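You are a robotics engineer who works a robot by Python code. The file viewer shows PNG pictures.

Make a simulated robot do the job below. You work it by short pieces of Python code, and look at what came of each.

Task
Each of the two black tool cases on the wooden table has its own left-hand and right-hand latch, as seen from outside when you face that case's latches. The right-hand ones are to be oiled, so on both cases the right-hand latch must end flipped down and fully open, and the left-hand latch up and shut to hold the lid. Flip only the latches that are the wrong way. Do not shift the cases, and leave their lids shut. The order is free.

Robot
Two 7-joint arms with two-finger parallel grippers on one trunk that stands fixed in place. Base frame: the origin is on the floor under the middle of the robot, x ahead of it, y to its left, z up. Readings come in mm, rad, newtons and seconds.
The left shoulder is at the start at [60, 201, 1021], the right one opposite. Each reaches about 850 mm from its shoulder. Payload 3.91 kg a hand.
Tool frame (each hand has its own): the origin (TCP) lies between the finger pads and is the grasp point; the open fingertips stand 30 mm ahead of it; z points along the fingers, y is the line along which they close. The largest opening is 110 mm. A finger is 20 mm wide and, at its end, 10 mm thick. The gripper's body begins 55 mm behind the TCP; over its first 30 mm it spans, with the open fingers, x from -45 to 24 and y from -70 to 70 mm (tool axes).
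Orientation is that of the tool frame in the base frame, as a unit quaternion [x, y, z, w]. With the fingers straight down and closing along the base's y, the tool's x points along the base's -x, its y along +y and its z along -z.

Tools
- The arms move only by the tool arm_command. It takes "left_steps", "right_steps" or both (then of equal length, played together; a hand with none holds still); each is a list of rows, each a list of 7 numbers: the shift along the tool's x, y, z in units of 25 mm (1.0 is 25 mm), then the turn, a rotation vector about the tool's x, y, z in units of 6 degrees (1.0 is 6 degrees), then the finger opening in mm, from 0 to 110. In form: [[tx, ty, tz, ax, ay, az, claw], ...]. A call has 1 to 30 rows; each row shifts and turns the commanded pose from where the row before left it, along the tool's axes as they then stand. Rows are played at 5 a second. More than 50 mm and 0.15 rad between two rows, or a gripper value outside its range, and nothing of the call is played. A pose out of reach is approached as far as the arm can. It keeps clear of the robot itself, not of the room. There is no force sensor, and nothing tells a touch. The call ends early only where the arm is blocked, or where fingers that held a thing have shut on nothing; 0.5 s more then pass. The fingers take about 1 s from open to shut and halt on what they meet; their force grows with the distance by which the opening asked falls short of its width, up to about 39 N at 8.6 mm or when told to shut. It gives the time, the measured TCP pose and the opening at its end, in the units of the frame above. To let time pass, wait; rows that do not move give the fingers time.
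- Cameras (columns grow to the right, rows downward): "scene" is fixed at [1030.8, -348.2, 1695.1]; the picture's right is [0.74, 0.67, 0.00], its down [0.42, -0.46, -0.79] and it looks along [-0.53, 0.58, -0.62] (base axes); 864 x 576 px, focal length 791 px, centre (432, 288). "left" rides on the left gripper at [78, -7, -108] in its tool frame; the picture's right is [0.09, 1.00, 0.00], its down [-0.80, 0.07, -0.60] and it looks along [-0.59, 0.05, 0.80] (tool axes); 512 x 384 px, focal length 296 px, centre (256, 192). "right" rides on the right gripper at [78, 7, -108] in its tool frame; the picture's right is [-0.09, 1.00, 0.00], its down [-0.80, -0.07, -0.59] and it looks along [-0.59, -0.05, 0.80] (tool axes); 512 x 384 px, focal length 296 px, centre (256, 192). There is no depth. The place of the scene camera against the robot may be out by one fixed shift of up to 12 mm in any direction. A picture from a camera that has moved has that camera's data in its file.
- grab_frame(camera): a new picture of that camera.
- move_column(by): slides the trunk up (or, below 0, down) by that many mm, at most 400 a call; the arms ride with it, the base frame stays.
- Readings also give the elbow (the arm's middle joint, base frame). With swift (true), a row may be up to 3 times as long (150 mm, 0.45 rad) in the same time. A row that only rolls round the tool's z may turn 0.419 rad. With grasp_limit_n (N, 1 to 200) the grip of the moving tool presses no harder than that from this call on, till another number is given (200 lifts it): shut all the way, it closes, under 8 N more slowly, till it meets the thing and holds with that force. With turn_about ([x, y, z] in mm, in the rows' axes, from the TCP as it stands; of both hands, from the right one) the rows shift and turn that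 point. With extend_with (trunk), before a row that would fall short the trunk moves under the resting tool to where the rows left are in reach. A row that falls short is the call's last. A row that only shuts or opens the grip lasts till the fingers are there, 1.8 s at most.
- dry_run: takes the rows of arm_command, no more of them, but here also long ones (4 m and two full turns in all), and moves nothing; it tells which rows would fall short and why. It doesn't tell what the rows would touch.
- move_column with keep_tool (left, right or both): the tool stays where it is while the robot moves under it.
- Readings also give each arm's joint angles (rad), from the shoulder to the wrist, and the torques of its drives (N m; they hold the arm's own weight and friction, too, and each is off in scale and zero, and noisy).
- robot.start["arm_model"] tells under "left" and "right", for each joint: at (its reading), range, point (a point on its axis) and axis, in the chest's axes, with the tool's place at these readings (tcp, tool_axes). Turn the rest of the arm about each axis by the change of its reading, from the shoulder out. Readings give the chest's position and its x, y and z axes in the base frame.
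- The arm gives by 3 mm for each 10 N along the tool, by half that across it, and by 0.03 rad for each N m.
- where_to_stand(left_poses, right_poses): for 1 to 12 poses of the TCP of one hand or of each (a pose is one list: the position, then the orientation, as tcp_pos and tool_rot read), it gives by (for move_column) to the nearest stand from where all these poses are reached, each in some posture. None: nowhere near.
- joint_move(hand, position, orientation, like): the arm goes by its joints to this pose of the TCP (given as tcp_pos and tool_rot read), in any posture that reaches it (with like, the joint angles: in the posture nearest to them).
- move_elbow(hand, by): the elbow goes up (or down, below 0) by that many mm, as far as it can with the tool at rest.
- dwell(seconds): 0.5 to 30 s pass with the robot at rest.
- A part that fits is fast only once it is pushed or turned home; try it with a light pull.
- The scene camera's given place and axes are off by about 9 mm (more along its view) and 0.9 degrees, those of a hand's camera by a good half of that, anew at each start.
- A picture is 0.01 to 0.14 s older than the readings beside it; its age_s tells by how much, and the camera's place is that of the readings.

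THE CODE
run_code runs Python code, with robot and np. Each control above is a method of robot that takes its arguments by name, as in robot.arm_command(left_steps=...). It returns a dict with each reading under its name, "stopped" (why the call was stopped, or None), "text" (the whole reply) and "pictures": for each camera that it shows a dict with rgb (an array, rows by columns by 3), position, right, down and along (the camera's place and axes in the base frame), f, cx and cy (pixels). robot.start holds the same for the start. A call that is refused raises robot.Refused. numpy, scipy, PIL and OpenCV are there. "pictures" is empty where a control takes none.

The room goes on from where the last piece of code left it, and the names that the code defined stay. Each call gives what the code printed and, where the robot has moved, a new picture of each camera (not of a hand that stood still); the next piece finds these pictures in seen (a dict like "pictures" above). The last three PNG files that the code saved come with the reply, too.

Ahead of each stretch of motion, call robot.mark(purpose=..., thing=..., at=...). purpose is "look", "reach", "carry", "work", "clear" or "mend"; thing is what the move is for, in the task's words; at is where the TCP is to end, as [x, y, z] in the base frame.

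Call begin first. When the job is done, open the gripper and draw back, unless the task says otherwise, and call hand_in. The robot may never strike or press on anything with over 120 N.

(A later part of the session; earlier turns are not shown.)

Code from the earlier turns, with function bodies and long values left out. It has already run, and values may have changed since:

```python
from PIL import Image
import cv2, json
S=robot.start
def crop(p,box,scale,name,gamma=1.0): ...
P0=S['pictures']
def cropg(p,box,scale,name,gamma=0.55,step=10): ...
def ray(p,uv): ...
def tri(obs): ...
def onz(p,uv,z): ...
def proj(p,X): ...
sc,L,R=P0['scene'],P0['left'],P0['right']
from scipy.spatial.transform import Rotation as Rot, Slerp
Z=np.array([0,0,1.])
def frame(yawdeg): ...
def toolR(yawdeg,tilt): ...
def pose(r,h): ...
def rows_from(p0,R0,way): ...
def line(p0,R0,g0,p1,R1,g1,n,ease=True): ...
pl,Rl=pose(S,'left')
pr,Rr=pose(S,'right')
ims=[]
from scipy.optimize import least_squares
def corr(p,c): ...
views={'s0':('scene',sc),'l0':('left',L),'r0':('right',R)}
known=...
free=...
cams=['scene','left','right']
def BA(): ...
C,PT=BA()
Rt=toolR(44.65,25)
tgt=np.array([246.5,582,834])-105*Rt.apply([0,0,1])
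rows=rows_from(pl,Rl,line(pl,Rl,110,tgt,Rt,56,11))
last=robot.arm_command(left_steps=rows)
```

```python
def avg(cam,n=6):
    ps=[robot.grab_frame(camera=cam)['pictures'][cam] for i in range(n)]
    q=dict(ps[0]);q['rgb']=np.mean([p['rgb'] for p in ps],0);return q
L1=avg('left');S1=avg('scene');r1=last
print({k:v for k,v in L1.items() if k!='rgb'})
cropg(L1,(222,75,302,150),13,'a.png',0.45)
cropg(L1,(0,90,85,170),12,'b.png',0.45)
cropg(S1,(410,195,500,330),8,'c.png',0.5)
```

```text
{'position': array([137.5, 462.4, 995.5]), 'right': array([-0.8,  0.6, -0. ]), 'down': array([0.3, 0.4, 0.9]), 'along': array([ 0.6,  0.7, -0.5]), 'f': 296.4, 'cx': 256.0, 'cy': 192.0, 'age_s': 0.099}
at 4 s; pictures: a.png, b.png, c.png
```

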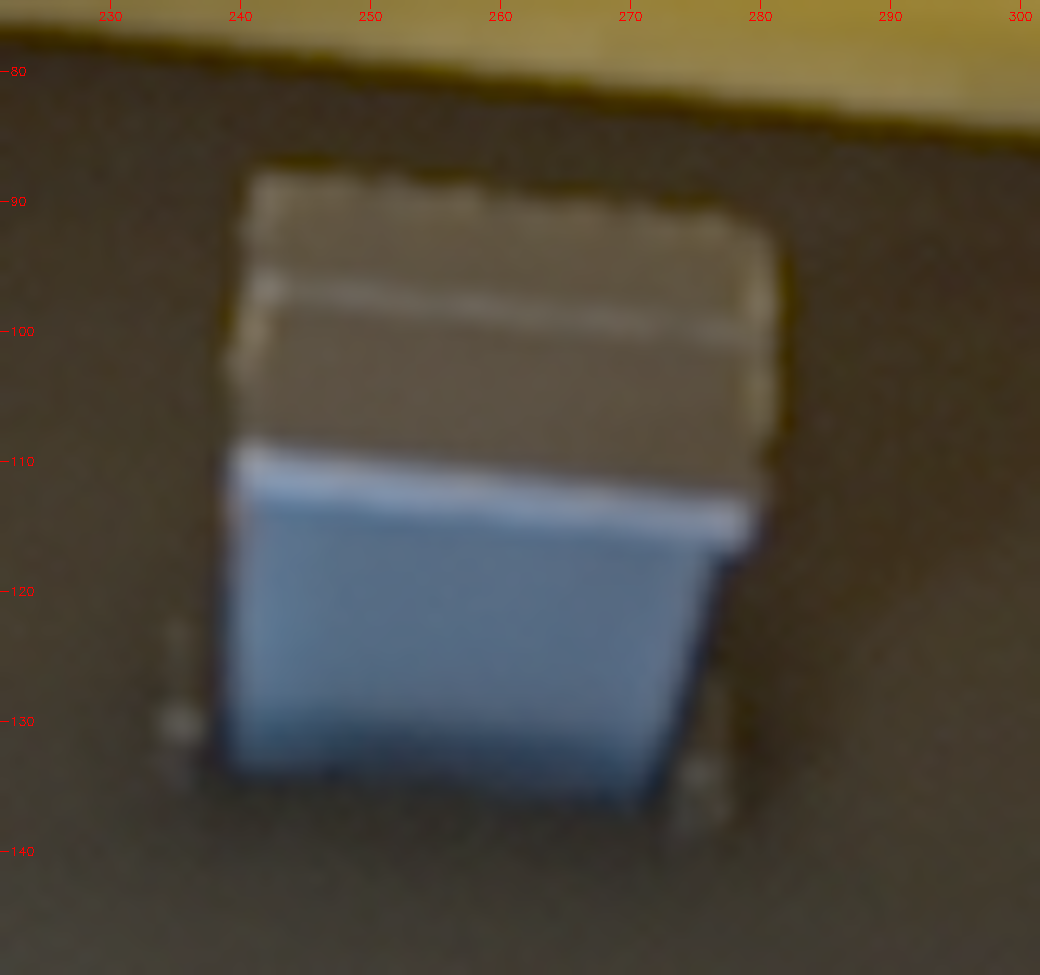

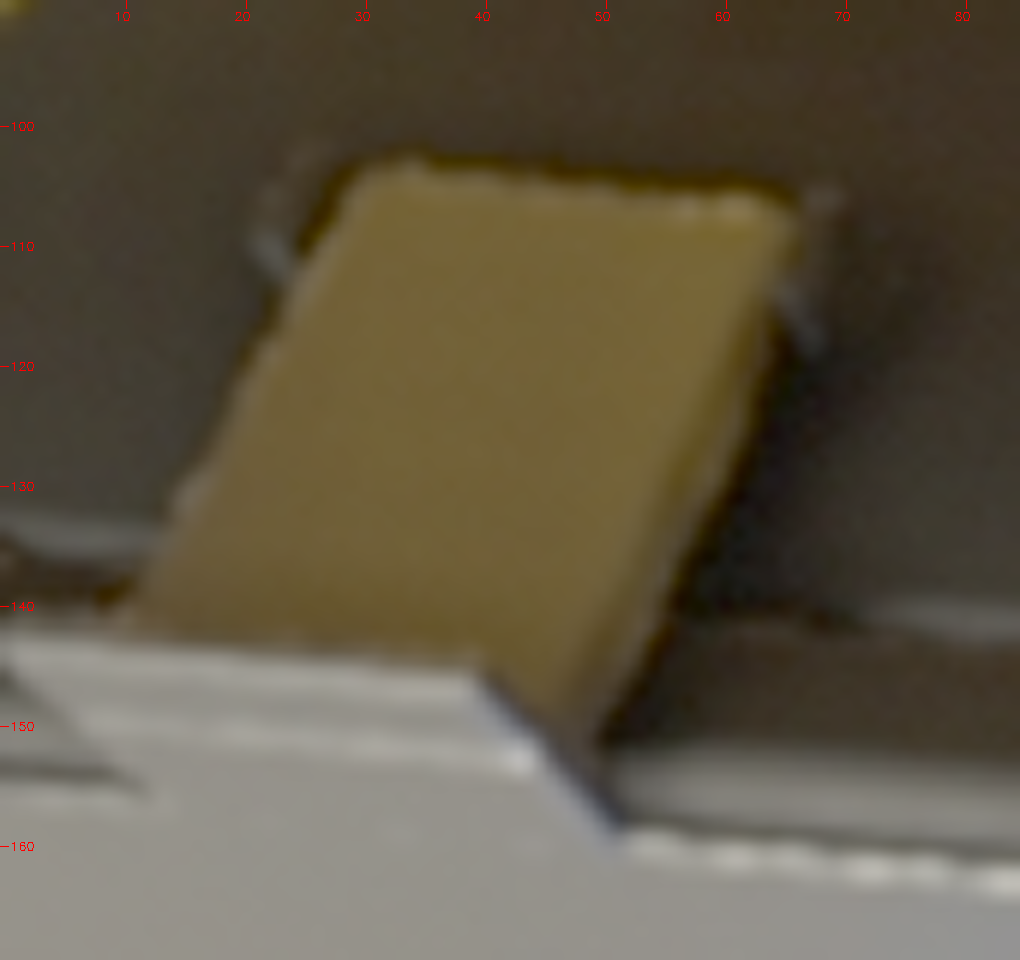

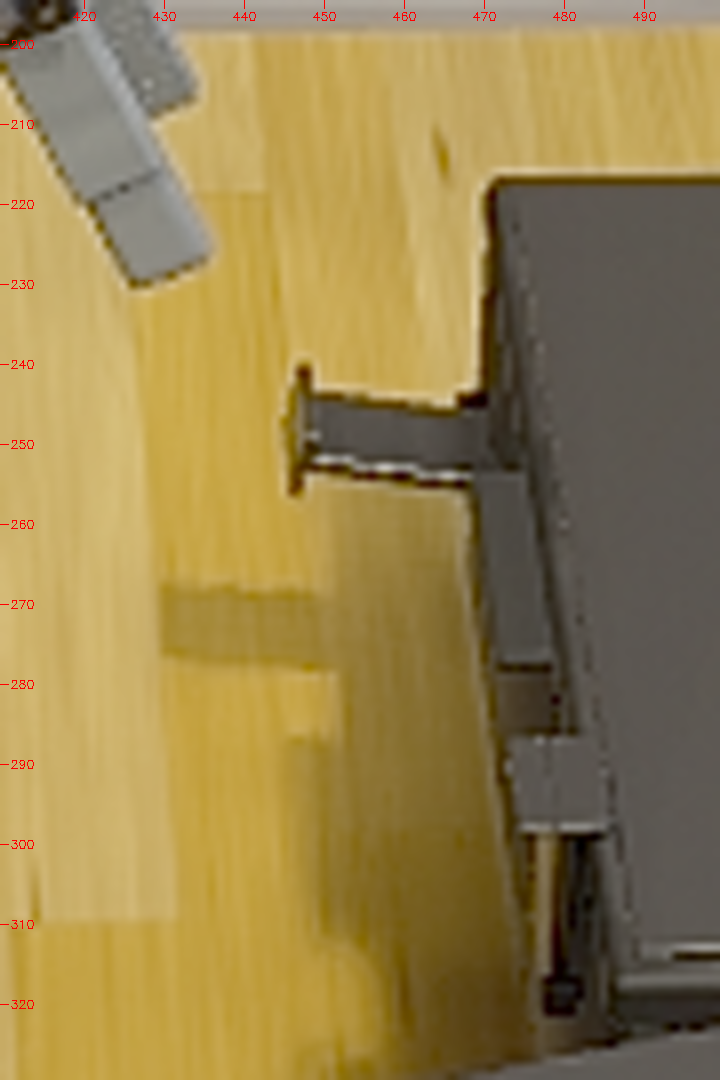

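```python
views['l1']=('left',L1);views['s1']=('scene',S1)
p1,R1=pose(r1,'left')
known+= [('s1',p1+R1.apply([-10,28,30]),(434,206.7)),('s1',p1+R1.apply([-10,-28,30]),(436,225))]
for k in list(free):
    if k[:2] in('AL','AR','BL','BR'): del free[k]
# (latch, angle key, point, side, view, uv)
mobs=[('AL',0,'o',-1,'s0',(417,353)),('AL',0,'o',-1,'r0',(476,124)),('AL',0,'o',1,'s0',(422.5,366)),('AL',0,'o',1,'r0',(455,145.5)),('AL',0,'i',1,'s0',(435,363)),('AL',0,'i',1,'r0',(467,151.5)),('AL',0,'i',-1,'s0',(429,350)),('AL',0,'i',-1,'r0',(487,131.5)),('AL',0,'i',-1,'l0',(140,186.5)),
('AL',0,'fo',1,'s0',(427,387.5)),('AL',0,'fo',1,'r0',(439,132)),('AL',0,'fo',-1,'r0',(457,111.5)),
('AR',0,'o',-1,'s0',(448.5,429.5)),('AR',0,'o',-1,'r0',(386,214.5)),('AR',0,'o',1,'s0',(455,445.8)),('AR',0,'i',1,'s0',(469.5,442.5)),('AR',0,'i',-1,'s0',(462,426.3)),('AR',0,'fo',1,'s0',(460,468.5)),('AR',0,'fo',1,'r0',(366.5,209)),('AR',0,'fo',-1,'r0',(379.5,195.5)),
('BR',0,'o',-1,'s0',(472.5,286.5)),('BR',0,'o',-1,'l0',(314.5,118)),('BR',0,'o',1,'s0',(474,298)),('BR',0,'o',1,'l0',(294,131.5)),('BR',0,'i',1,'s0',(485.5,298)),('BR',0,'i',1,'l0',(303,142)),('BR',0,'i',-1,'s0',(484,286.5)),('BR',0,'i',-1,'l0',(322.5,128.5)),('BR',0,'fo',1,'s0',(478.5,318)),('BR',0,'fo',1,'l0',(294.5,120.5)),('BR',0,'fo',-1,'l0',(312.5,107.7)),
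('BR',0,'fo',1,'l1',(29,102.5)),('BR',0,'fo',-1,'l1',(65,105.5)),('BR',0,'o',-1,'l1',(39.5,146)),('BR',0,'i',-1,'l1',(51.5,159.5)),('BR',0,'i',1,'l1',(12,155)),
('BL',1,'fi',1,'l0',(421,37)),('BL',1,'fi',-1,'l0',(445.5,20.5)),('BL',1,'o',1,'l1',(240.3,87.5)),('BL',1,'o',-1,'l1',(281.5,91.3)),('BL',1,'i',1,'l1',(239.3,108.7)),('BL',1,'i',-1,'l1',(280,112.8)),('BL',1,'fi',1,'l1',(238.7,134)),('BL',1,'fi',-1,'l1',(271.5,137)),
('BL',1,'i',-1,'s0',(446.7,240)),('BL',1,'o',1,'s0',(445.6,256.3))]
gn=['Ax','Ay','Az','Ayaw','Ad','Bx','By','Bz','Byaw','Bd','w','H','so','si','sp','h0','phi','wA','HA']
g0=np.array([560,222,877,58.7,75,340,548,824,44.65,88,30,45,8,-11,0,0,80,30,45.])
def hinge(G,l):
    c=l[0];n,u=frame(G[c+'yaw']);return np.array([G[c+'x'],G[c+'y'],G[c+'z']])+u*G[c+'d']*(1 if l[1]=='R' else -1),n,u
def lp(G,l,phi,a,s,h):
    o,n,u=hinge(G,l);f=np.radians(phi)
    return o+u*a-n*(s*np.cos(f)+h*np.sin(f))+Z*(-s*np.sin(f)+h*np.cos(f))
def mp(G,l,phi,pt,side):
    H=G['HA'] if l[0]=='A' else G['H'];w=G['wA'] if l[0]=='A' else G['w']
    s,h={'o':(G['so'],H),'i':(G['si'],H),'fo':(G['sp']+1.5,G['h0']),'fi':(G['sp']-1.5,G['h0'])}[pt]
    return lp(G,l,phi,side*w/2,s,h)
sca=np.array([1,1,1,.001,.001,.001])
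def BA2():
    names=list(free);vs=[v for v in views if v[0]!='s'];ng=len(gn)
    x0=np.concatenate([np.zeros(18),g0,np.zeros(6*len(vs))]+[tri([(views[v][1],uv) for v,uv in free[k]])[0] for k in names])
    o1=18+ng;o2=o1+6*len(vs)
    def un(x):
        C={c:x[6*i:6*i+6]*sca for i,c in enumerate(cams)}
        V={v:corr(p,C[c]+(x[o1+6*vs.index(v):o1+6*vs.index(v)+6]*sca if v in vs else 0)) for v,(c,p) in views.items()}
        return C,V,dict(zip(gn,x[18:o1])),{k:x[o2+3*i:o2+3+3*i] for i,k in enumerate(names)}
    def res(x):
        C,V,G,F=un(x)
        r=[x[:3]/9,x[3:6]/10,x[6:9]/3.5,x[9:12]/6,x[12:15]/3.5,x[15:18]/6,(x[o1:o2].reshape(-1,6)/np.array([.4,.4,.4,1.5,1.5,1.5])).ravel(),[G['sp']/1.5,G['h0']/2,(G['wA']-G['w'])/1,(G['HA']-G['H'])/2]]
        for v,X,uv in known: r.append((proj(V[v],X)-uv)/1.0)
        for k in names:
            for v,uv in free[k]: r.append((proj(V[v],F[k])-uv)/0.7)
        for l,ak,pt,side,v,uv in mobs: r.append((proj(V[v],mp(G,l,G['phi']*ak,pt,side))-uv)/0.6)
        return np.concatenate(r)
    s=least_squares(res,x0,loss='soft_l1')
    sd=np.sqrt(np.diag(np.linalg.inv(s.jac.T@s.jac)))
    print(s.x[:18].reshape(3,6),'rms',np.sqrt(np.mean(s.fun[18:]**2)),np.abs(s.fun[18:]).max())
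    print({k:(round(float(a),1),round(float(b),1)) for k,a,b in zip(gn,s.x[18:],sd[18:])})
    return un(s.x)
C,V,G,F=BA2()
def loc(l,X):
    o,n,u=hinge(G,l);d=np.array(X)-o;return np.array([d@u,-d@n,d[2]])
for k,v in F.items():print(k,v,loc(k[0]+'L',v))
for l in('AL','AR','BL','BR'):print(l,hinge(G,l)[0])
def ona(p,uv,l,a):
    o,n,u=hinge(G,l);c,d=ray(p,uv);return loc(l,c+d*((o+u*a-c)@u)/(d@u))
cropg(L1,(0,40,340,250),3,'a.png',0.45,20)
cropg(S1,(435,415,495,485),14,'b.png',0.45)
```

```text
[[  6.5  -1.1   4.1  -1.3   8.7  -4.1]
 [ -0.7   1.4  -2.1   0.5   6.8 -10.6]
 [  0.1   4.6   6.9   3.1   6.3  -2.7]] rms 0.7211403491849853 2.4570562966121656
{'Ax': (545.0, 1.3), 'Ay': (224.0, 1.6), 'Az': (879.8, 1.7), 'Ayaw': (58.8, 0.3), 'Ad': (75.0, 0.4), 'Bx': (336.6, 1.0), 'By': (548.2, 1.3), 'Bz': (825.3, 1.4), 'Byaw': (44.6, 0.5), 'Bd': (89.3, 0.4), 'w': (30.0, 0.3), 'H': (42.9, 1.0), 'so': (7.1, 1.3), 'si': (-11.7, 1.2), 'sp': (-1.9, 1.2), 'h0': (-4.6, 1.0), 'phi': (82.5, 1.1), 'wA': (29.3, 0.5), 'HA': (42.5, 1.3)}
Alid_ff [452.1 298.7 919.5] [-43.2 -15.9  39.7]
Alid_fb [547.2 453.9 920.8] [ -42.1 -197.9   41. ]
Blid_nf [447.4 456.2 865.2] [232.6 -14.5  40. ]
Blid_ff [246.1 661.3 863.8] [-54.9 -14.9  38.6]
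AL [480.9 262.7 879.8]
AR [609.2 185.2 879.8]
BL [274.  611.8 825.3]
BR [399.2 484.6 825.3]
at 4 s; pictures: a.png, b.png
```

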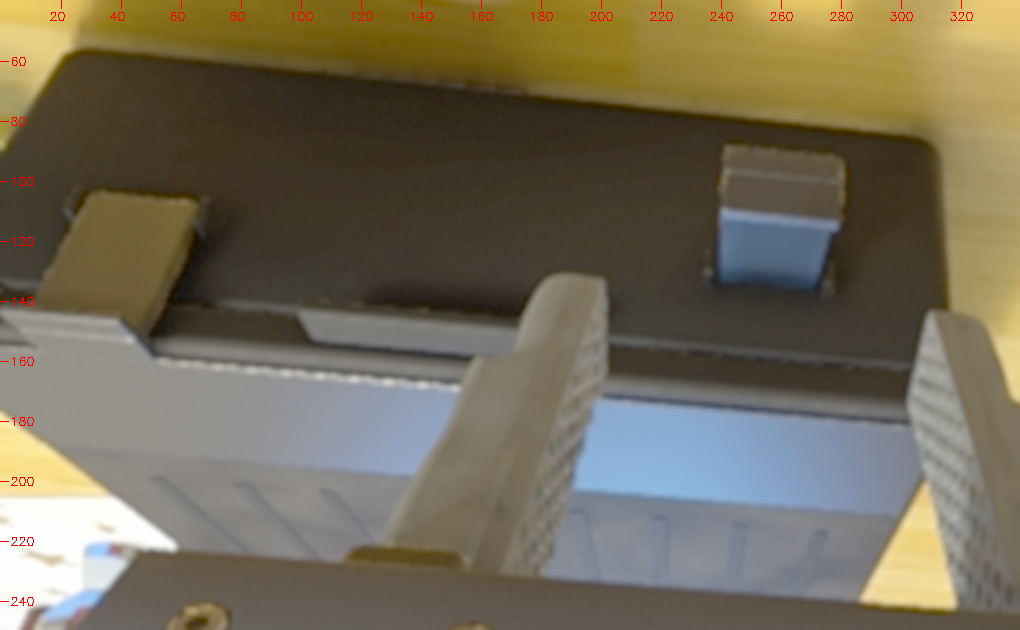

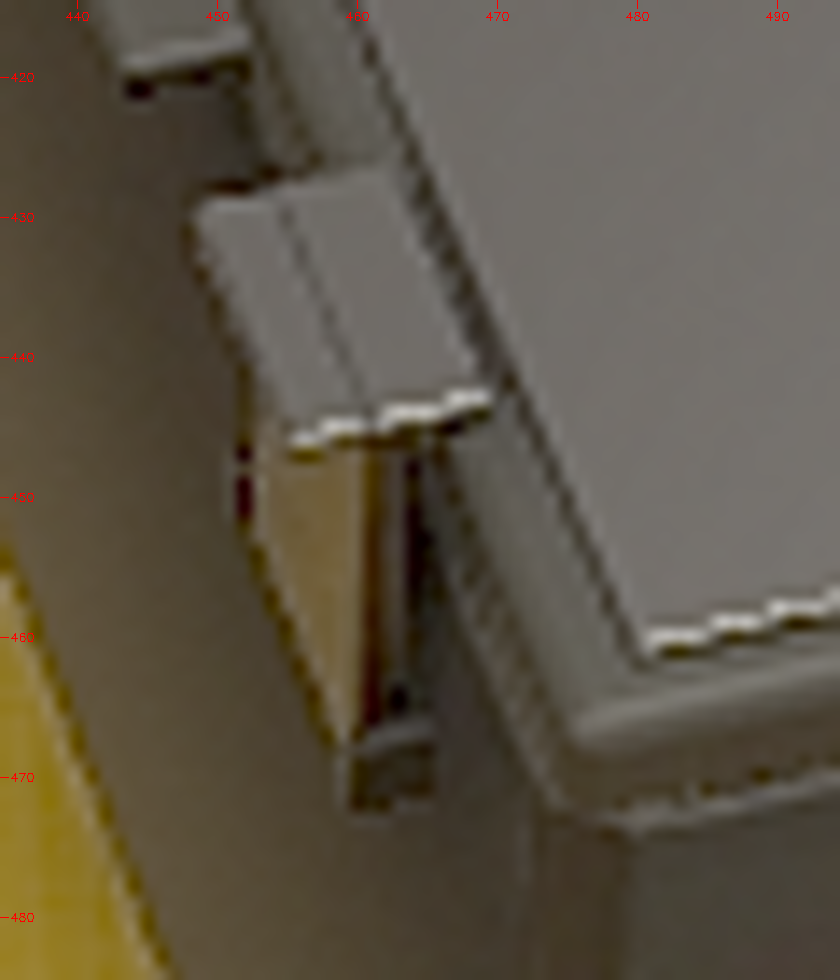

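```python
gn+=['t'];g0=np.append(g0,4)
def mp(G,l,phi,pt,side):
    H=G['HA'] if l[0]=='A' else G['H'];w=G['wA'] if l[0]=='A' else G['w']
    s,h={'o':(G['so'],H),'i':(G['si'],H),'fo':(G['sp']+G['t']/2,G['h0']),'fi':(G['sp']-G['t']/2,G['h0'])}[pt]
    return lp(G,l,phi,side*w/2,s,h)
C,V,G,F=BA2()
for l,ak,pt,side,v,uv in mobs:
    e=proj(V[v],mp(G,l,G['phi']*ak,pt,side))-uv
    if np.abs(e).max()>0.8:print(l,pt,side,v,e)
for v,X,uv in known: print(v,proj(V[v],X)-uv)
def line2(l,obs):
    A=[];b=[]
    for p,uv in obs:
        c,d=ray(p,uv);c2=loc(l,c)[1:];d2=loc(l,c+d)[1:]-c2;nn=np.array([-d2[1],d2[0]]);nn/=np.linalg.norm(nn);A.append(nn);b.append(nn@c2)
    return np.linalg.lstsq(np.array(A),np.array(b),rcond=None)[0]
print('B rim light/dark edge',line2('BR',[(V['l1'],(60,151.7)),(V['l0'],(330,118.5))]))
print('B top panel edge',line2('BR',[(V['l1'],(60,160.5)),(V['l0'],(330,124))]))
print('B base bottom',line2('BR',[(V['l1'],(230,77.7)),(V['l0'],(290,111.5))]))
print('B ledge outer top',line2('BR',[(V['l1'],(99,143.5)),(V['l0'],(341.5,96.5))]), loc('BR',tri([(V['l1'],(99,143.5)),(V['l0'],(341.5,96.5))])[0]))
for nm,uv in [('lug out top',(459.5,467.8)),('lug out bot',(459.5,472.3)),('lug in bot',(465.3,471)),('lug in top',(465.3,466.6))]: print(nm,ona(V['s1'],uv,'AR',19))
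for nm,uv in [('plate out',(461.5,455)),('plate in',(463.6,455)),('seam',(461,444))]: print(nm,ona(V['s1'],uv,'AR',14.7))
for nm,uv in [('lug',(479.7,318.7)),]: print(nm,ona(V['s1'],uv,'BR',19))
for uv in[(235.3,130),(235,123),(235,135)]:print(ona(V['l1'],uv,'BL',17.5))
for l in('AL','AR','BL','BR'):print(l,hinge(G,l)[0])
```

```text
[[  6.3  -0.9   4.5  -1.2   8.9  -3.6]
 [ -0.7   1.5  -2.2   0.9   6.9 -10.5]
 [  0.1   4.6   6.9   3.1   6.1  -2.9]] rms 0.6889085999785349 2.208702972999864
{'Ax': (546.2, 1.4), 'Ay': (226.0, 1.8), 'Az': (877.4, 2.0), 'Ayaw': (58.8, 0.3), 'Ad': (74.9, 0.4), 'Bx': (338.1, 1.3), 'By': (549.8, 1.5), 'Bz': (822.8, 1.8), 'Byaw': (44.6, 0.5), 'Bd': (89.3, 0.4), 'w': (30.0, 0.3), 'H': (45.3, 1.5), 'so': (9.2, 1.6), 'si': (-9.1, 1.7), 'sp': (-1.7, 1.2), 'h0': (-2.0, 1.6), 'phi': (77.3, 2.6), 'wA': (29.3, 0.5), 'HA': (44.8, 1.7), 't': (7.9, 2.2)}
AL i 1 r0 [-0.9 -0.1]
AL fo 1 s0 [0.  1.3]
AL fo 1 r0 [ 0.6 -1.1]
BR o 1 l0 [1. 0.]
BR fo 1 s0 [-1.1  1.3]
BR i 1 l1 [0.7 0.9]
BL fi 1 l0 [-0.1  1.1]
BL fi -1 l0 [ 0.9 -0.4]
BL o 1 l1 [ 1.1 -0.4]
l0 [ 0.7 -0.1]
l0 [-0.5  0.9]
l0 [ 0.3 -0.5]
l0 [-0.7 -0. ]
r0 [ 0.3 -0.3]
r0 [-0.   0.7]
r0 [ 0.1 -0. ]
r0 [-0.6  0.2]
s0 [-1.1  0.3]
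s0 [-0.4  0.5]
s0 [ 0.3 -0.3]
s0 [-0.3  0.3]
s0 [ 1.5 -0.3]
s1 [0.7 0.3]
s1 [ 0.3 -1.2]
B rim light/dark edge [-7.  38.6]
B top panel edge [-10.3  44.9]
B base bottom [ -8.2 -70.2]
B ledge outer top [ 8.5 37.7] [-55.1   7.2  36.2]
lug out top [19.   4.3  5.5]
lug out bot [19.   4.  -3.6]
lug in bot [19.  -3.9 -3.7]
lug in top [19.  -3.6  5.2]
plate out [14.7  0.8 24.5]
plate in [14.7 -2.1 23.6]
seam [14.7  2.2 46.1]
lug [19.  -1.   2.6]
[17.5  7.   9.8]
[17.5 31.7 23.6]
[17.5  1.3 10.5]
AL [482.1 264.8 877.4]
AR [610.3 187.2 877.4]
BL [275.3 613.4 822.8]
BR [400.9 486.3 822.8]
at 4 s; pictures: none, as the robot has not moved
```

```python
def BAfix():
    global C,V,G,F
    C,V,G,F=BA2()
gn.remove('t');g0=g0[:-1]
def mp(G,l,phi,pt,side):
    H=G['HA'] if l[0]=='A' else G['H'];w=G['wA'] if l[0]=='A' else G['w']
    s,h={'o':(G['so'],H),'i':(G['si'],H),'fo':(G['sp']+2.8,G['h0']),'fi':(G['sp']-2.8,G['h0'])}[pt]
    return lp(G,l,phi,side*w/2,s,h)
BAfix()
def grip_pose(l,phi,tilt,Q=(-6.5,0,20),P=(1,41)):
    Rt=toolR(G[l[0]+'yaw'],tilt)
    return lp(G,l,phi,0,*P)-Rt.apply(Q),Rt
def tiltB(phi): return -10+40*(1-(1-min(phi,80)/80)**2)
p,Rr_=pose(last,'left')
w=[(*grip_pose('BL',f,tiltB(f)),44) for f in (80,60,40,20,0)]
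w+=[(w[-1][0]+[0,0,30],w[-1][1],44)]+[(*grip_pose('BR',f,tiltB(f)),44) for f in (0,20,40,60,80)]
print(robot.dry_run(left_steps=rows_from(p,Rr_,w))['text'])
pg,Rg=grip_pose('BL',G['phi'],30)
print(pg)
robot.mark(purpose='reach',thing='left-hand latch of the far tool case',at=pg.tolist())
last=robot.arm_command(left_steps=rows_from(p,Rr_,line(p,Rr_,56,pg,Rg,44,7)));print(last['text'])
def report(h,l):
    p,Rt=pose(last,h)
    print('tcp',p,'open',last[h+'_opening'],'tilt',np.degrees(np.arctan2(Rt.apply([0,0,1])@hinge(G,l)[1],-Rt.apply([0,0,1])[2])).round(1),'tip in/out',loc(l,p+Rt.apply([-10,0,30])),loc(l,p+Rt.apply([10,0,30])),last['stopped'],last[h+'_joint torques'])
report('left','BL')
```

```text
[[  6.4  -1.    4.3  -1.3   8.9  -3.8]
 [ -0.7   1.4  -2.1   0.7   6.9 -10.6]
 [  0.1   4.6   6.9   3.1   6.2  -2.8]] rms 0.695984332909286 2.314374228852216
{'Ax': (545.6, 1.3), 'Ay': (225.0, 1.6), 'Az': (878.6, 1.7), 'Ayaw': (58.8, 0.3), 'Ad': (74.9, 0.4), 'Bx': (337.3, 1.0), 'By': (549.0, 1.3), 'Bz': (824.0, 1.4), 'Byaw': (44.6, 0.5), 'Bd': (89.3, 0.4), 'w': (30.0, 0.3), 'H': (44.1, 1.0), 'so': (8.1, 1.2), 'si': (-10.4, 1.2), 'sp': (-1.8, 1.2), 'h0': (-3.3, 1.0), 'phi': (79.8, 1.0), 'wA': (29.3, 0.5), 'HA': (43.7, 1.3)}
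every row is in reach
[234.6 573.2 844.3]
time: 5.5
left_tcp_pos: [232.6, 572.5, 844.2]
left_tool_rot: [-0.366, 0.894, 0.099, 0.239]
left_opening: 45.1
left_joint angles: [0.953, 0.251, -0.312, 2.136, 1.784, 0.202, -2.218]
left_joint torques: [-1.69, -10.54, -0.26, -2.99, -0.02, 0.4, -0.02]
left_elbow: [108.1, 375.7, 1303.8]
right_tcp_pos: [376.9, 18.3, 1135.1]
right_tool_rot: [-0.002, 1.0, -0.001, -0.001]
right_opening: 110.1
right_joint angles: [-0.991, 0.454, -0.305, 1.395, -0.133, 1.543, 0.717]
right_joint torques: [-2.81, -9.64, 0.46, -6.57, -0.11, 0.03, -0.07]
right_elbow: [139.2, -184.6, 1348.9]
left joints allow a turn about the tool's z of: [0.873, -6.283]
trunk travel left (down, up): [-465.0, 125.0]
chest position: [0.9, 1.2, 1021.8]
chest axes: [[1.0, 0.0, -0.001], [0.0, 1.0, -0.0012], [0.001, 0.0012, 1.0]]
tcp [232.6 572.5 844.2] open 45.1 tilt 30.0 tip in/out [-1.  34.4 -0.8] [ -1.   51.8 -10.8] None [-1.69, -10.54, -0.26, -2.99, -0.02, 0.4, -0.02]
at 5 s; pictures: scene, left
```

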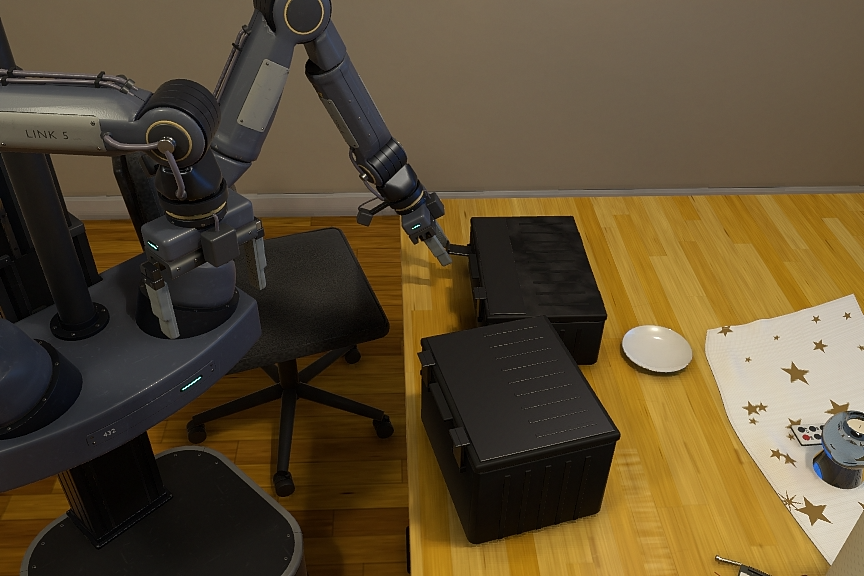

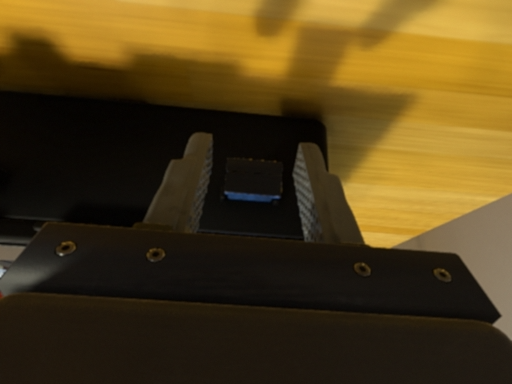

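```python
L2=avg('left');S2=avg('scene');r2=last
def overlay(p,cam,box,scale,name,lat=(),hand=None,gamma=0.45,step=10):
    c=cropg(p,box,scale,None,gamma,step);q=corr(p,C[cam])
    def px(X):
        uv=proj(q,X);return (int((uv[0]-box[0]+.5)*scale),int((uv[1]-box[1]+.5)*scale))
    for l,phi in lat:
        for pt in('o','i','fo'):
            for s in(1,-1): cv2.circle(c,px(mp(G,l,phi,pt,s)),3,(0,255,0),1)
    if hand:
        p_,Rt=pose(last,hand);g=last[hand+'_opening']
        for x in(-10,10):
            for y in(-g/2,g/2): cv2.circle(c,px(p_+Rt.apply([x,y,30])),3,(255,0,255),1)
    if name: Image.fromarray(c).save(name)
    return c
overlay(L2,'left',(190,120,320,225),8,'a.png',[('BL',G['phi'])],'left')
overlay(S2,'scene',(420,215,490,285),13,'b.png',[('BL',G['phi'])],'left')
```

```text
at 5 s; pictures: a.png, b.png
```

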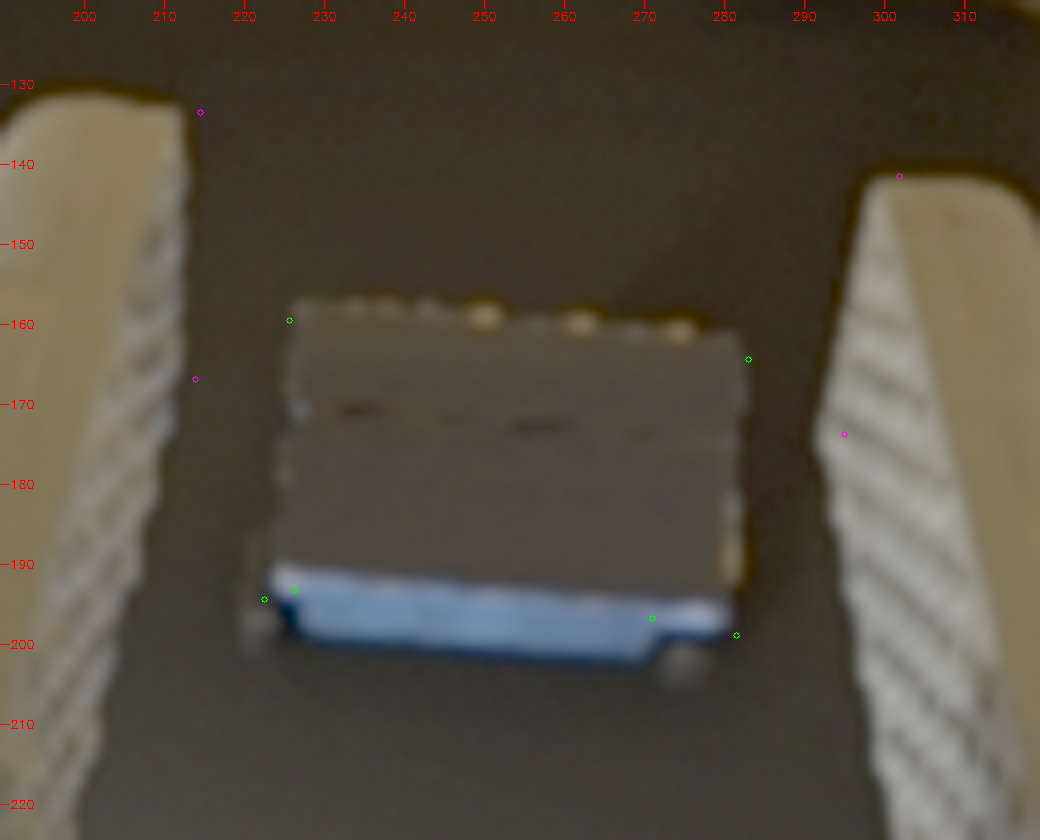

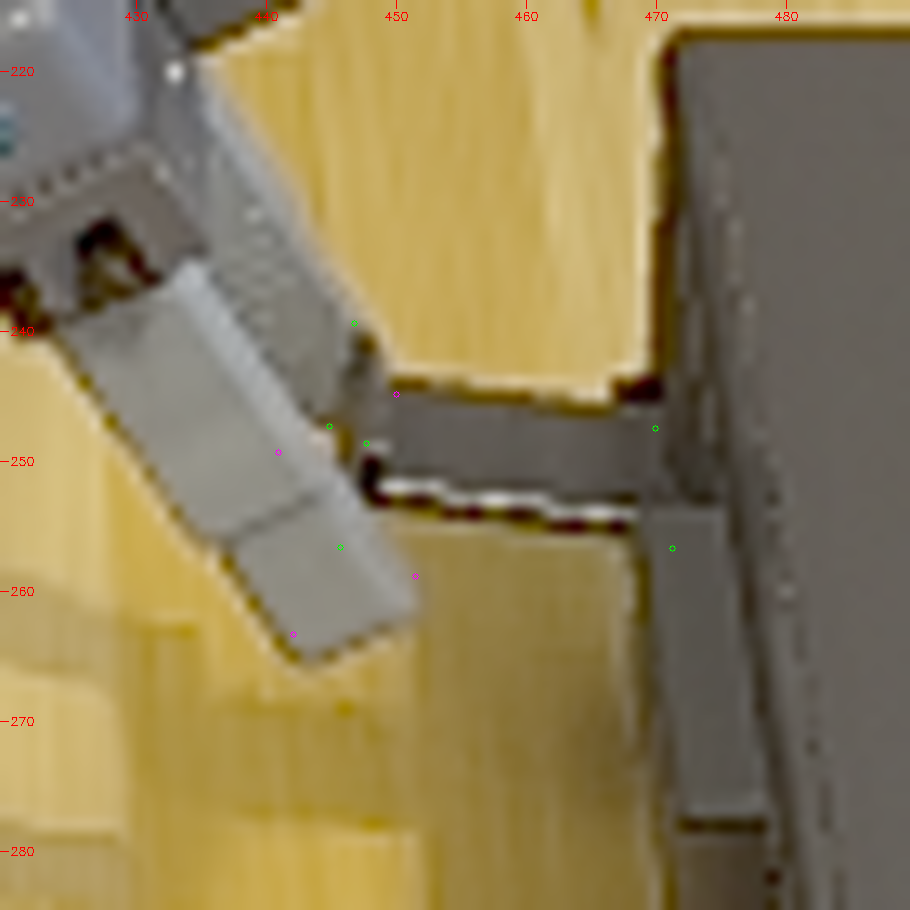

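```python
views['l2']=('left',L2)
mobs+=[('BL',1,'o',1,'l2',(225.7,156.7)),('BL',1,'o',-1,'l2',(283,161)),('BL',1,'i',1,'l2',(223.2,190.7)),('BL',1,'i',-1,'l2',(282,195)),('BL',1,'fi',1,'l2',(226.5,199.3)),('BL',1,'fi',-1,'l2',(270.5,202.3))]
BAfix()
p,Rr_=pose(last,'left')
Q=(-7,0,21)
ph0=G['phi']
pg,Rg=grip_pose('BL',ph0,30,Q)
print(pg,p,loc('BL',pg)-loc('BL',p))
robot.mark(purpose='work',thing='left-hand latch of the far tool case',at=grip_pose('BL',0,-10,Q)[0].tolist())
last=robot.arm_command(left_steps=rows_from(p,Rr_,[(pg,Rg,36),(pg,Rg,0)]),grasp_limit_n=9)
report('left','BL')
print(last['pictures'].keys())
L3=avg('left',3)
overlay(L3,'left',(190,120,320,225),8,'a.png',[('BL',G['phi'])],'left')
if 25<last['left_opening']<33:
    p,Rr_=pose(last,'left')
    w=[(*grip_pose('BL',f,tiltB(f),Q),0) for f in np.linspace(ph0,20,11)[1:]]
    last=robot.arm_command(left_steps=rows_from(p,Rr_,w))
    print(w[-1][0]);report('left','BL');print(last['left_joint angles'])
    L4=avg('left');S4=avg('scene')
    overlay(L4,'left',(190,100,320,225),8,'b.png',[('BL',20)],'left')
    overlay(S4,'scene',(430,190,510,330),8,'c.png',[('BL',20),('BR',0)],'left')
```

```text
[[  5.8  -2.    3.1  -2.5   9.5  -3.4]
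 [ -0.5   1.7  -2.2   1.4   7.5 -10.2]
 [  0.3   4.6   7.    3.3   5.2  -2.9]] rms 0.696455687952438 2.4684590117736134
{'Ax': (546.2, 1.2), 'Ay': (225.5, 1.4), 'Az': (878.5, 1.6), 'Ayaw': (58.8, 0.3), 'Ad': (75.0, 0.4), 'Bx': (337.8, 0.9), 'By': (549.8, 1.0), 'Bz': (823.4, 1.1), 'Byaw': (44.8, 0.4), 'Bd': (89.6, 0.3), 'w': (30.1, 0.3), 'H': (43.9, 0.8), 'so': (8.9, 1.0), 'si': (-9.6, 1.0), 'sp': (-1.0, 0.9), 'h0': (-3.7, 0.8), 'phi': (80.1, 0.8), 'wA': (29.3, 0.5), 'HA': (43.3, 1.2)}
[234.1 573.2 844.2] [232.6 572.5 844.2] [ 0.5 -1.6 -0. ]
tcp [235.2 574.6 843.9] open 29.8 tilt 30.0 tip in/out [-0.3 31.7 -0.5] [ -0.3  49.  -10.5] None [-2.65, -10.23, 0.76, -2.02, -0.02, 0.74, -0.15]
dict_keys([])
[257.2 596.1 881.5]
tcp [256.4 593.2 881.1] open 30.0 tilt 7.2 tip in/out [ 1.5 13.6 29.2] [ 1.5 33.4 26.7] None [-2.33, -10.15, -1.45, -5.43, 0.28, -0.66, -0.08]
[0.361, 0.403, -0.923, 1.747, 0.363, 0.716, -0.63]
at 9 s; pictures: scene, left, a.png, b.png, c.png
```

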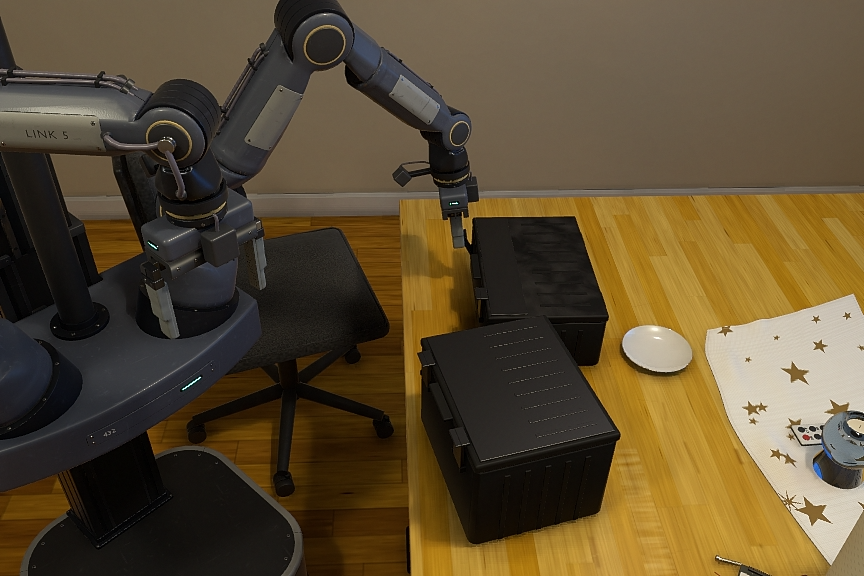

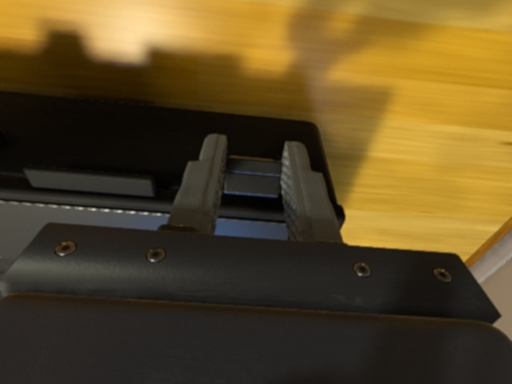

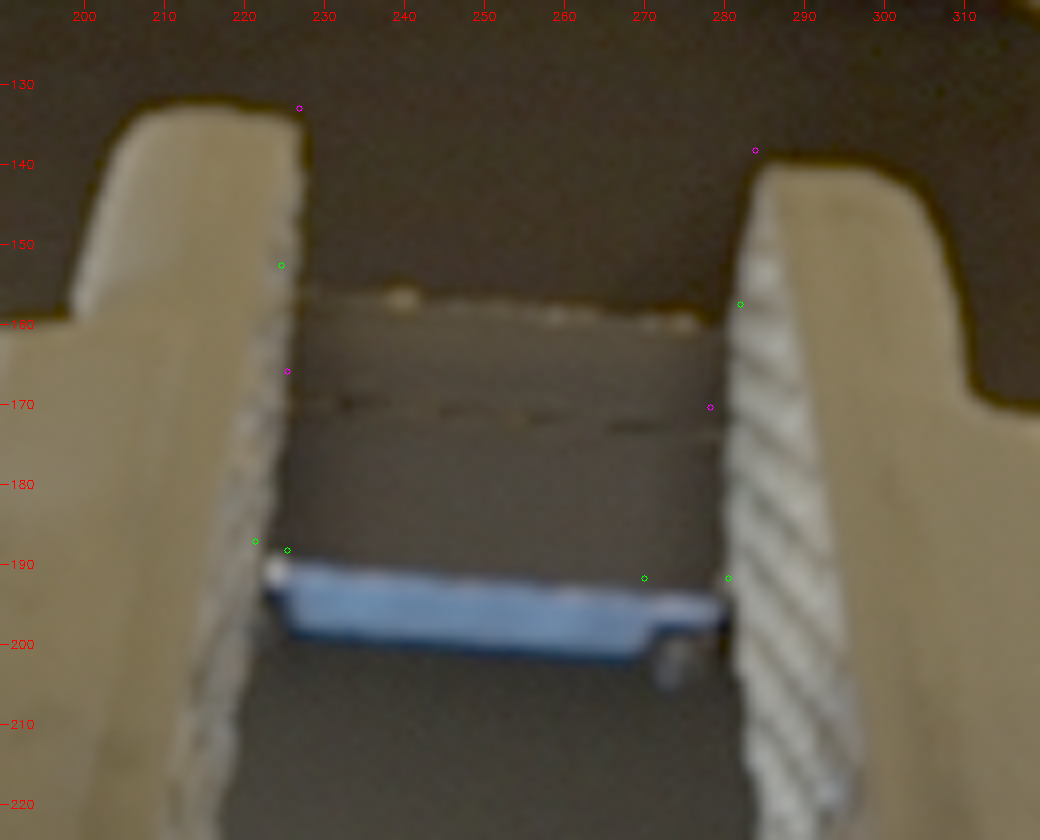

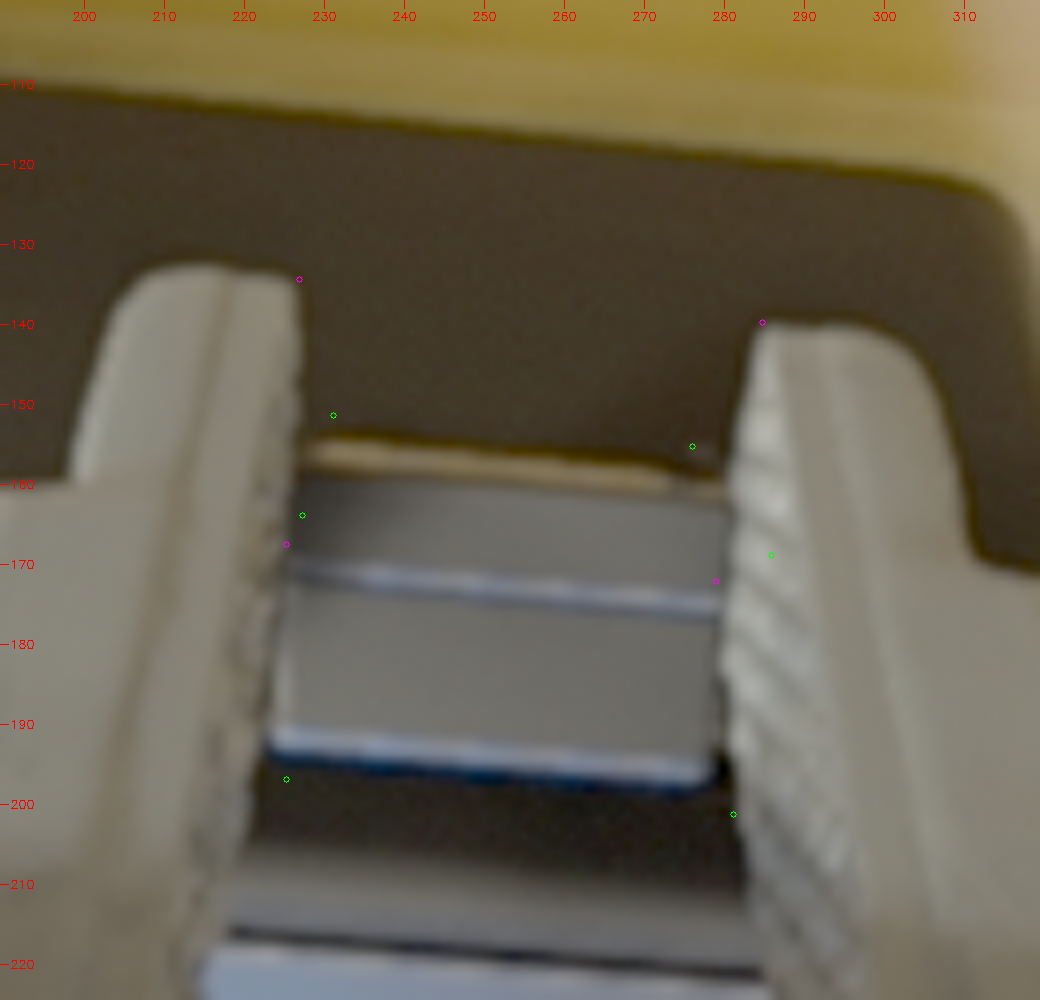

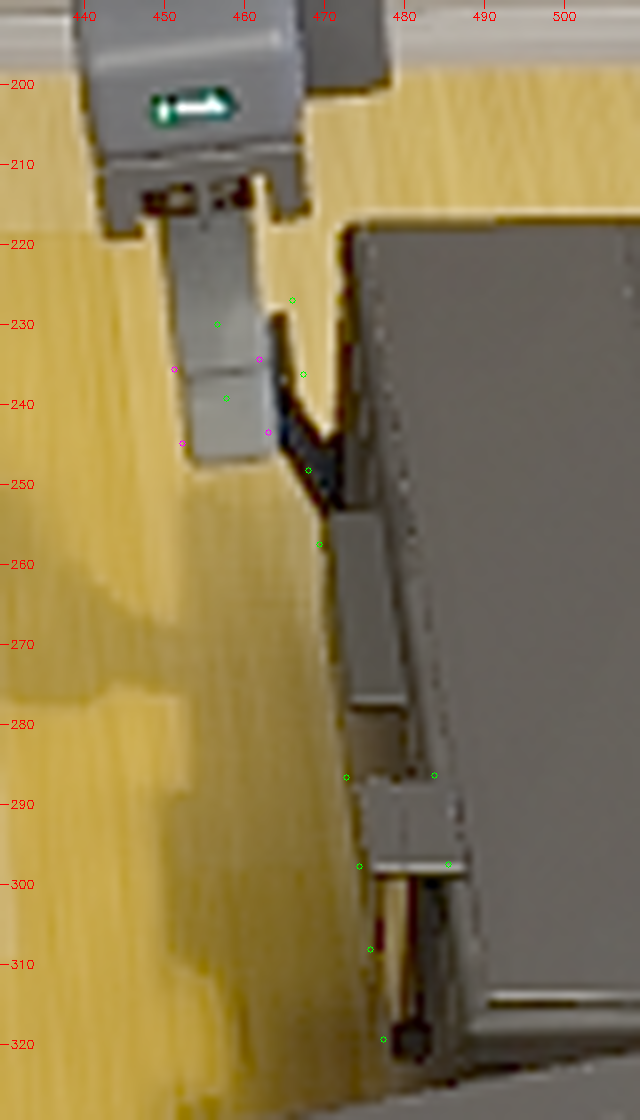

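```python
def shift(a,b,box):
    x0,y0,x1,y1=box
    A=np.sqrt(a['rgb'].mean(2)).astype(np.float32);B=np.sqrt(b['rgb'].mean(2)).astype(np.float32)
    k=8;m=8
    T=cv2.resize(A[y0:y1,x0:x1],None,fx=k,fy=k,interpolation=cv2.INTER_CUBIC);I=cv2.resize(B[y0-m:y1+m,x0-m:x1+m],None,fx=k,fy=k,interpolation=cv2.INTER_CUBIC)
    r=cv2.matchTemplate(I,T,cv2.TM_CCOEFF_NORMED);j,i=np.unravel_index(r.argmax(),r.shape)
    return (float(i/k-m),float(j/k-m),round(float(r.max()),2))
boxes={'B far back top':(562,209,582,229),'B far front top':(467,211,484,225),'B near back top':(595,306,614,326),'B near back bottom':(586,352,606,372),'B right latch':(470,284,490,304),'plate':(620,322,696,378),'A near back top':(608,422,628,444),'A near front bottom':(460,532,482,550),'A far front top':(416,332,436,348),'A near back bottom':(590,502,608,520)}
for k,b in boxes.items():print(k,shift(S1,S2,b),shift(S1,S4,b))
Image.fromarray(np.hstack([cropg(S2,(455,205,620,375),5,None),cropg(S4,(455,205,620,375),5,None)])).save('a.png')
print(last['text'])
```

```text
B far back top (0.0, 0.0, 1.0) (1.875, 0.5, 0.99)
B far front top (0.0, 0.0, 1.0) (1.875, 0.375, 0.98)
B near back top (0.0, 0.0, 1.0) (1.5, 1.0, 0.99)
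B near back bottom (0.0, 0.0, 1.0) (1.375, 1.0, 0.99)
B right latch (0.0, 0.0, 1.0) (1.5, 0.125, 0.88)
plate (0.0, 0.0, 1.0) (0.0, 0.0, 1.0)
A near back top (0.0, 0.0, 1.0) (0.0, 0.0, 1.0)
A near front bottom (0.0, 0.0, 1.0) (0.0, 0.0, 1.0)
A far front top (0.0, 0.0, 1.0) (0.0, 0.0, 1.0)
A near back bottom (0.0, 0.0, 1.0) (0.0, 0.0, 1.0)
time: 9.4
left_tcp_pos: [256.4, 593.2, 881.1]
left_tool_rot: [-0.379, 0.923, 0.024, 0.058]
left_opening: 30.0
left_joint angles: [0.361, 0.403, -0.923, 1.747, 0.363, 0.716, -0.63]
left_joint torques: [-2.33, -10.15, -1.45, -5.43, 0.28, -0.66, -0.08]
left_elbow: [186.6, 350.7, 1298.1]
right_tcp_pos: [377.1, 18.4, 1135.0]
right_tool_rot: [-0.002, 1.0, -0.001, -0.001]
right_opening: 110.1
right_joint angles: [-0.991, 0.452, -0.305, 1.396, -0.134, 1.541, 0.719]
right_joint torques: [-2.7, -9.32, 0.83, -6.32, -0.03, 0.04, -0.06]
right_elbow: [140.5, -194.6, 1351.1]
left joints allow a turn about the tool's z of: [2.793, -4.189]
trunk travel left (down, up): [-465.0, 125.0]
chest position: [1.3, 1.4, 1022.3]
chest axes: [[1.0, 0.0001, -0.0014], [-0.0001, 1.0, -0.0014], [0.0014, 0.0014, 1.0]]
at 9 s; pictures: a.png
```

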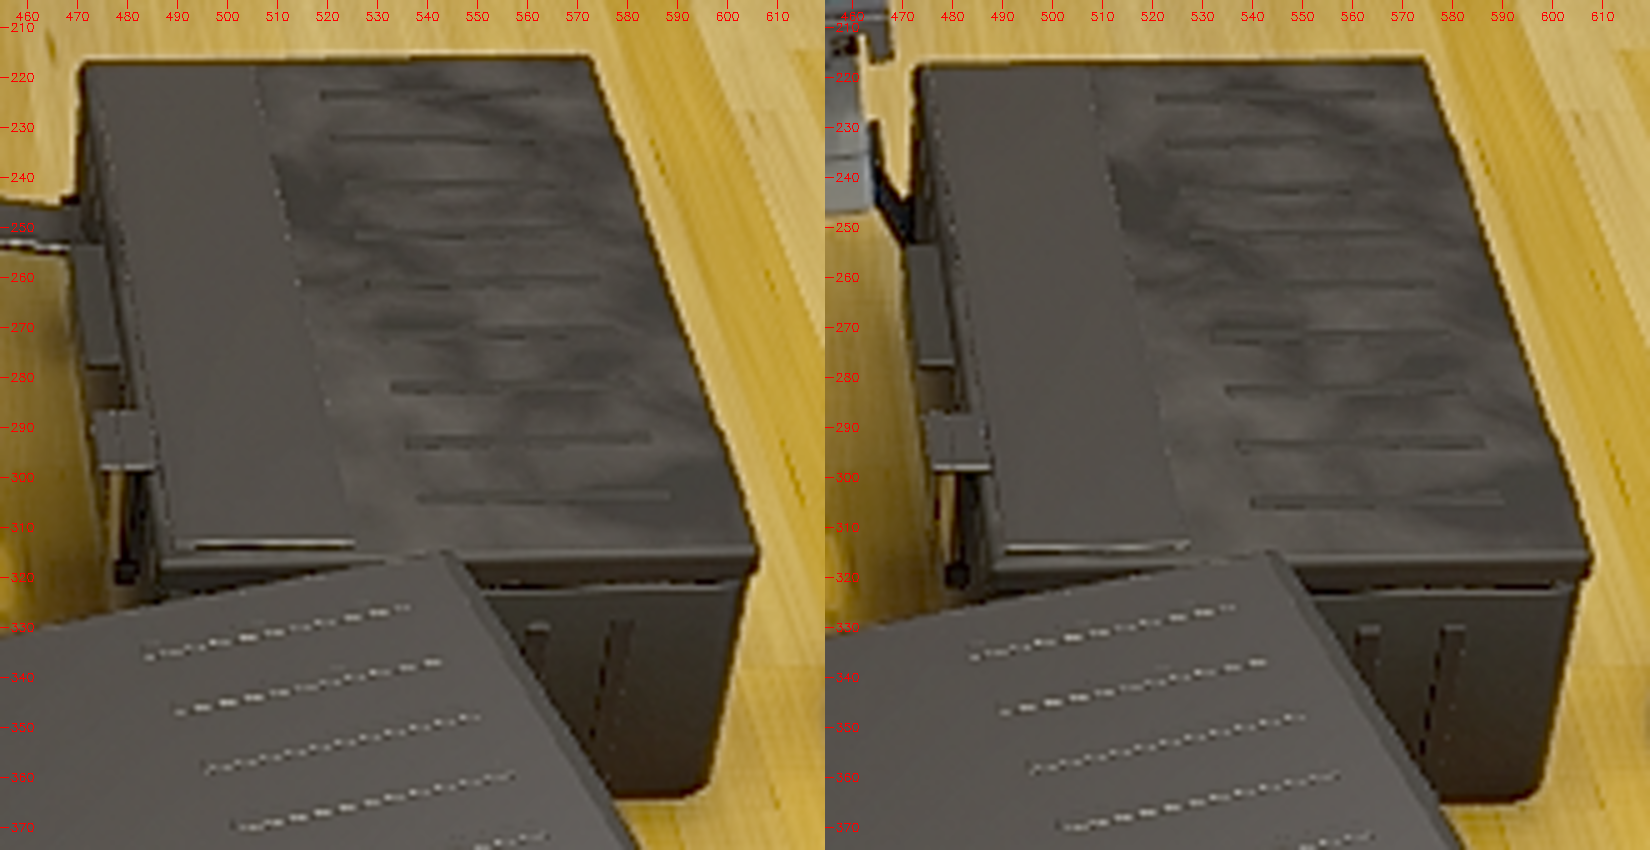

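```python
G0=dict(G)
def case_motion(Sx,c):
    q=corr(S1,C['scene'])
    pts={'B':[('B far back top',(573,217),864),('B far front top',(471,217),864),('B near back top',(606,315),864),('B near back bottom',(597,363),753)],
         'A':[('A near back top',(620,433),919),('A near front bottom',(470,543),753),('A far front top',(421,338),919),('A near back bottom',(600,512),753)]}[c]
    o=np.array([G0[c+'x'],G0[c+'y'],0]);dat=[]
    for k,uv,z in pts:
        s=shift(S1,Sx,boxes[k])
        if s[2]>0.95: dat.append((onz(q,uv,z),np.array(uv)+s[:2]))
    f=lambda x:np.concatenate([proj(q,o+Rot.from_euler('z',x[2],degrees=True).apply(X-o)+[x[0],x[1],0])-uv for X,uv in dat])
    x=least_squares(f,[0,0,0]).x
    G[c+'x']=G0[c+'x']+x[0];G[c+'y']=G0[c+'y']+x[1];G[c+'yaw']=G0[c+'yaw']+x[2]
    print('case',c,'moved dx,dy,dyaw',x.round(2).tolist(),'from',len(dat))
case_motion(S4,'B')
q=corr(L4,C['left']);qs=corr(S4,C['scene'])
for f in (22,24,26,28,30):
    print(f,proj(q,mp(G,'BL',f,'o',1)),proj(q,mp(G,'BL',f,'i',1)),proj(q,mp(G,'BL',f,'fo',1)),proj(qs,mp(G,'BL',f,'i',-1)))
report('left','BL')
p,Rr_=pose(last,'left')
for f in (26,):
    for sh in [(1,41),(8.9,44),(-9.6,44),(0,0),(-6.5,40),(-6.5,30)]:print(sh,Rr_.inv().apply(lp(G,'BL',f,0,*sh)-p))
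print(Rr_.inv().apply(L4['position']-p), (toolR(G['Byaw'],7.2).inv()*Rr_).as_rotvec(degrees=True))
overlay(L4,'left',(190,100,320,225),8,'b.png',[('BL',26)],'left')
overlay(S4,'scene',(440,210,490,270),16,'c.png',[('BL',26),('BR',0)],'left');
```

```text
case B moved dx,dy,dyaw [2.87, 0.98, -0.28] from 4
22 [225.  165.5] [222.8 198.5] [229.  155.1] [467.  227.6]
24 [225.2 162.4] [223.  196.1] [229.  155.3] [466.2 227.7]
26 [225.5 159.4] [223.1 193.6] [229.  155.5] [465.4 227.9]
28 [225.7 156.3] [223.3 191. ] [229.  155.6] [464.6 228.1]
30 [225.9 153.3] [223.4 188.4] [229.  155.8] [463.8 228.3]
tcp [256.4 593.2 881.1] open 30.0 tilt 7.2 tip in/out [ 0.3 16.7 29.2] [ 0.3 36.6 26.7] None [-2.33, -10.15, -1.45, -5.43, 0.28, -0.66, -0.08]
(1, 41) [-8.8  0.3 22.6]
(8.9, 44) [-0.3  0.3 22.3]
(-9.6, 44) [-17.8   0.3  16.3]
(0, 0) [-22.9   0.2  61.1]
(-6.5, 40) [-16.2   0.3  21.1]
(-6.5, 30) [-19.4   0.3  30.6]
[  78.    -7.  -106.6] [-0.   0.  -0.2]
at 9 s; pictures: b.png, c.png
```

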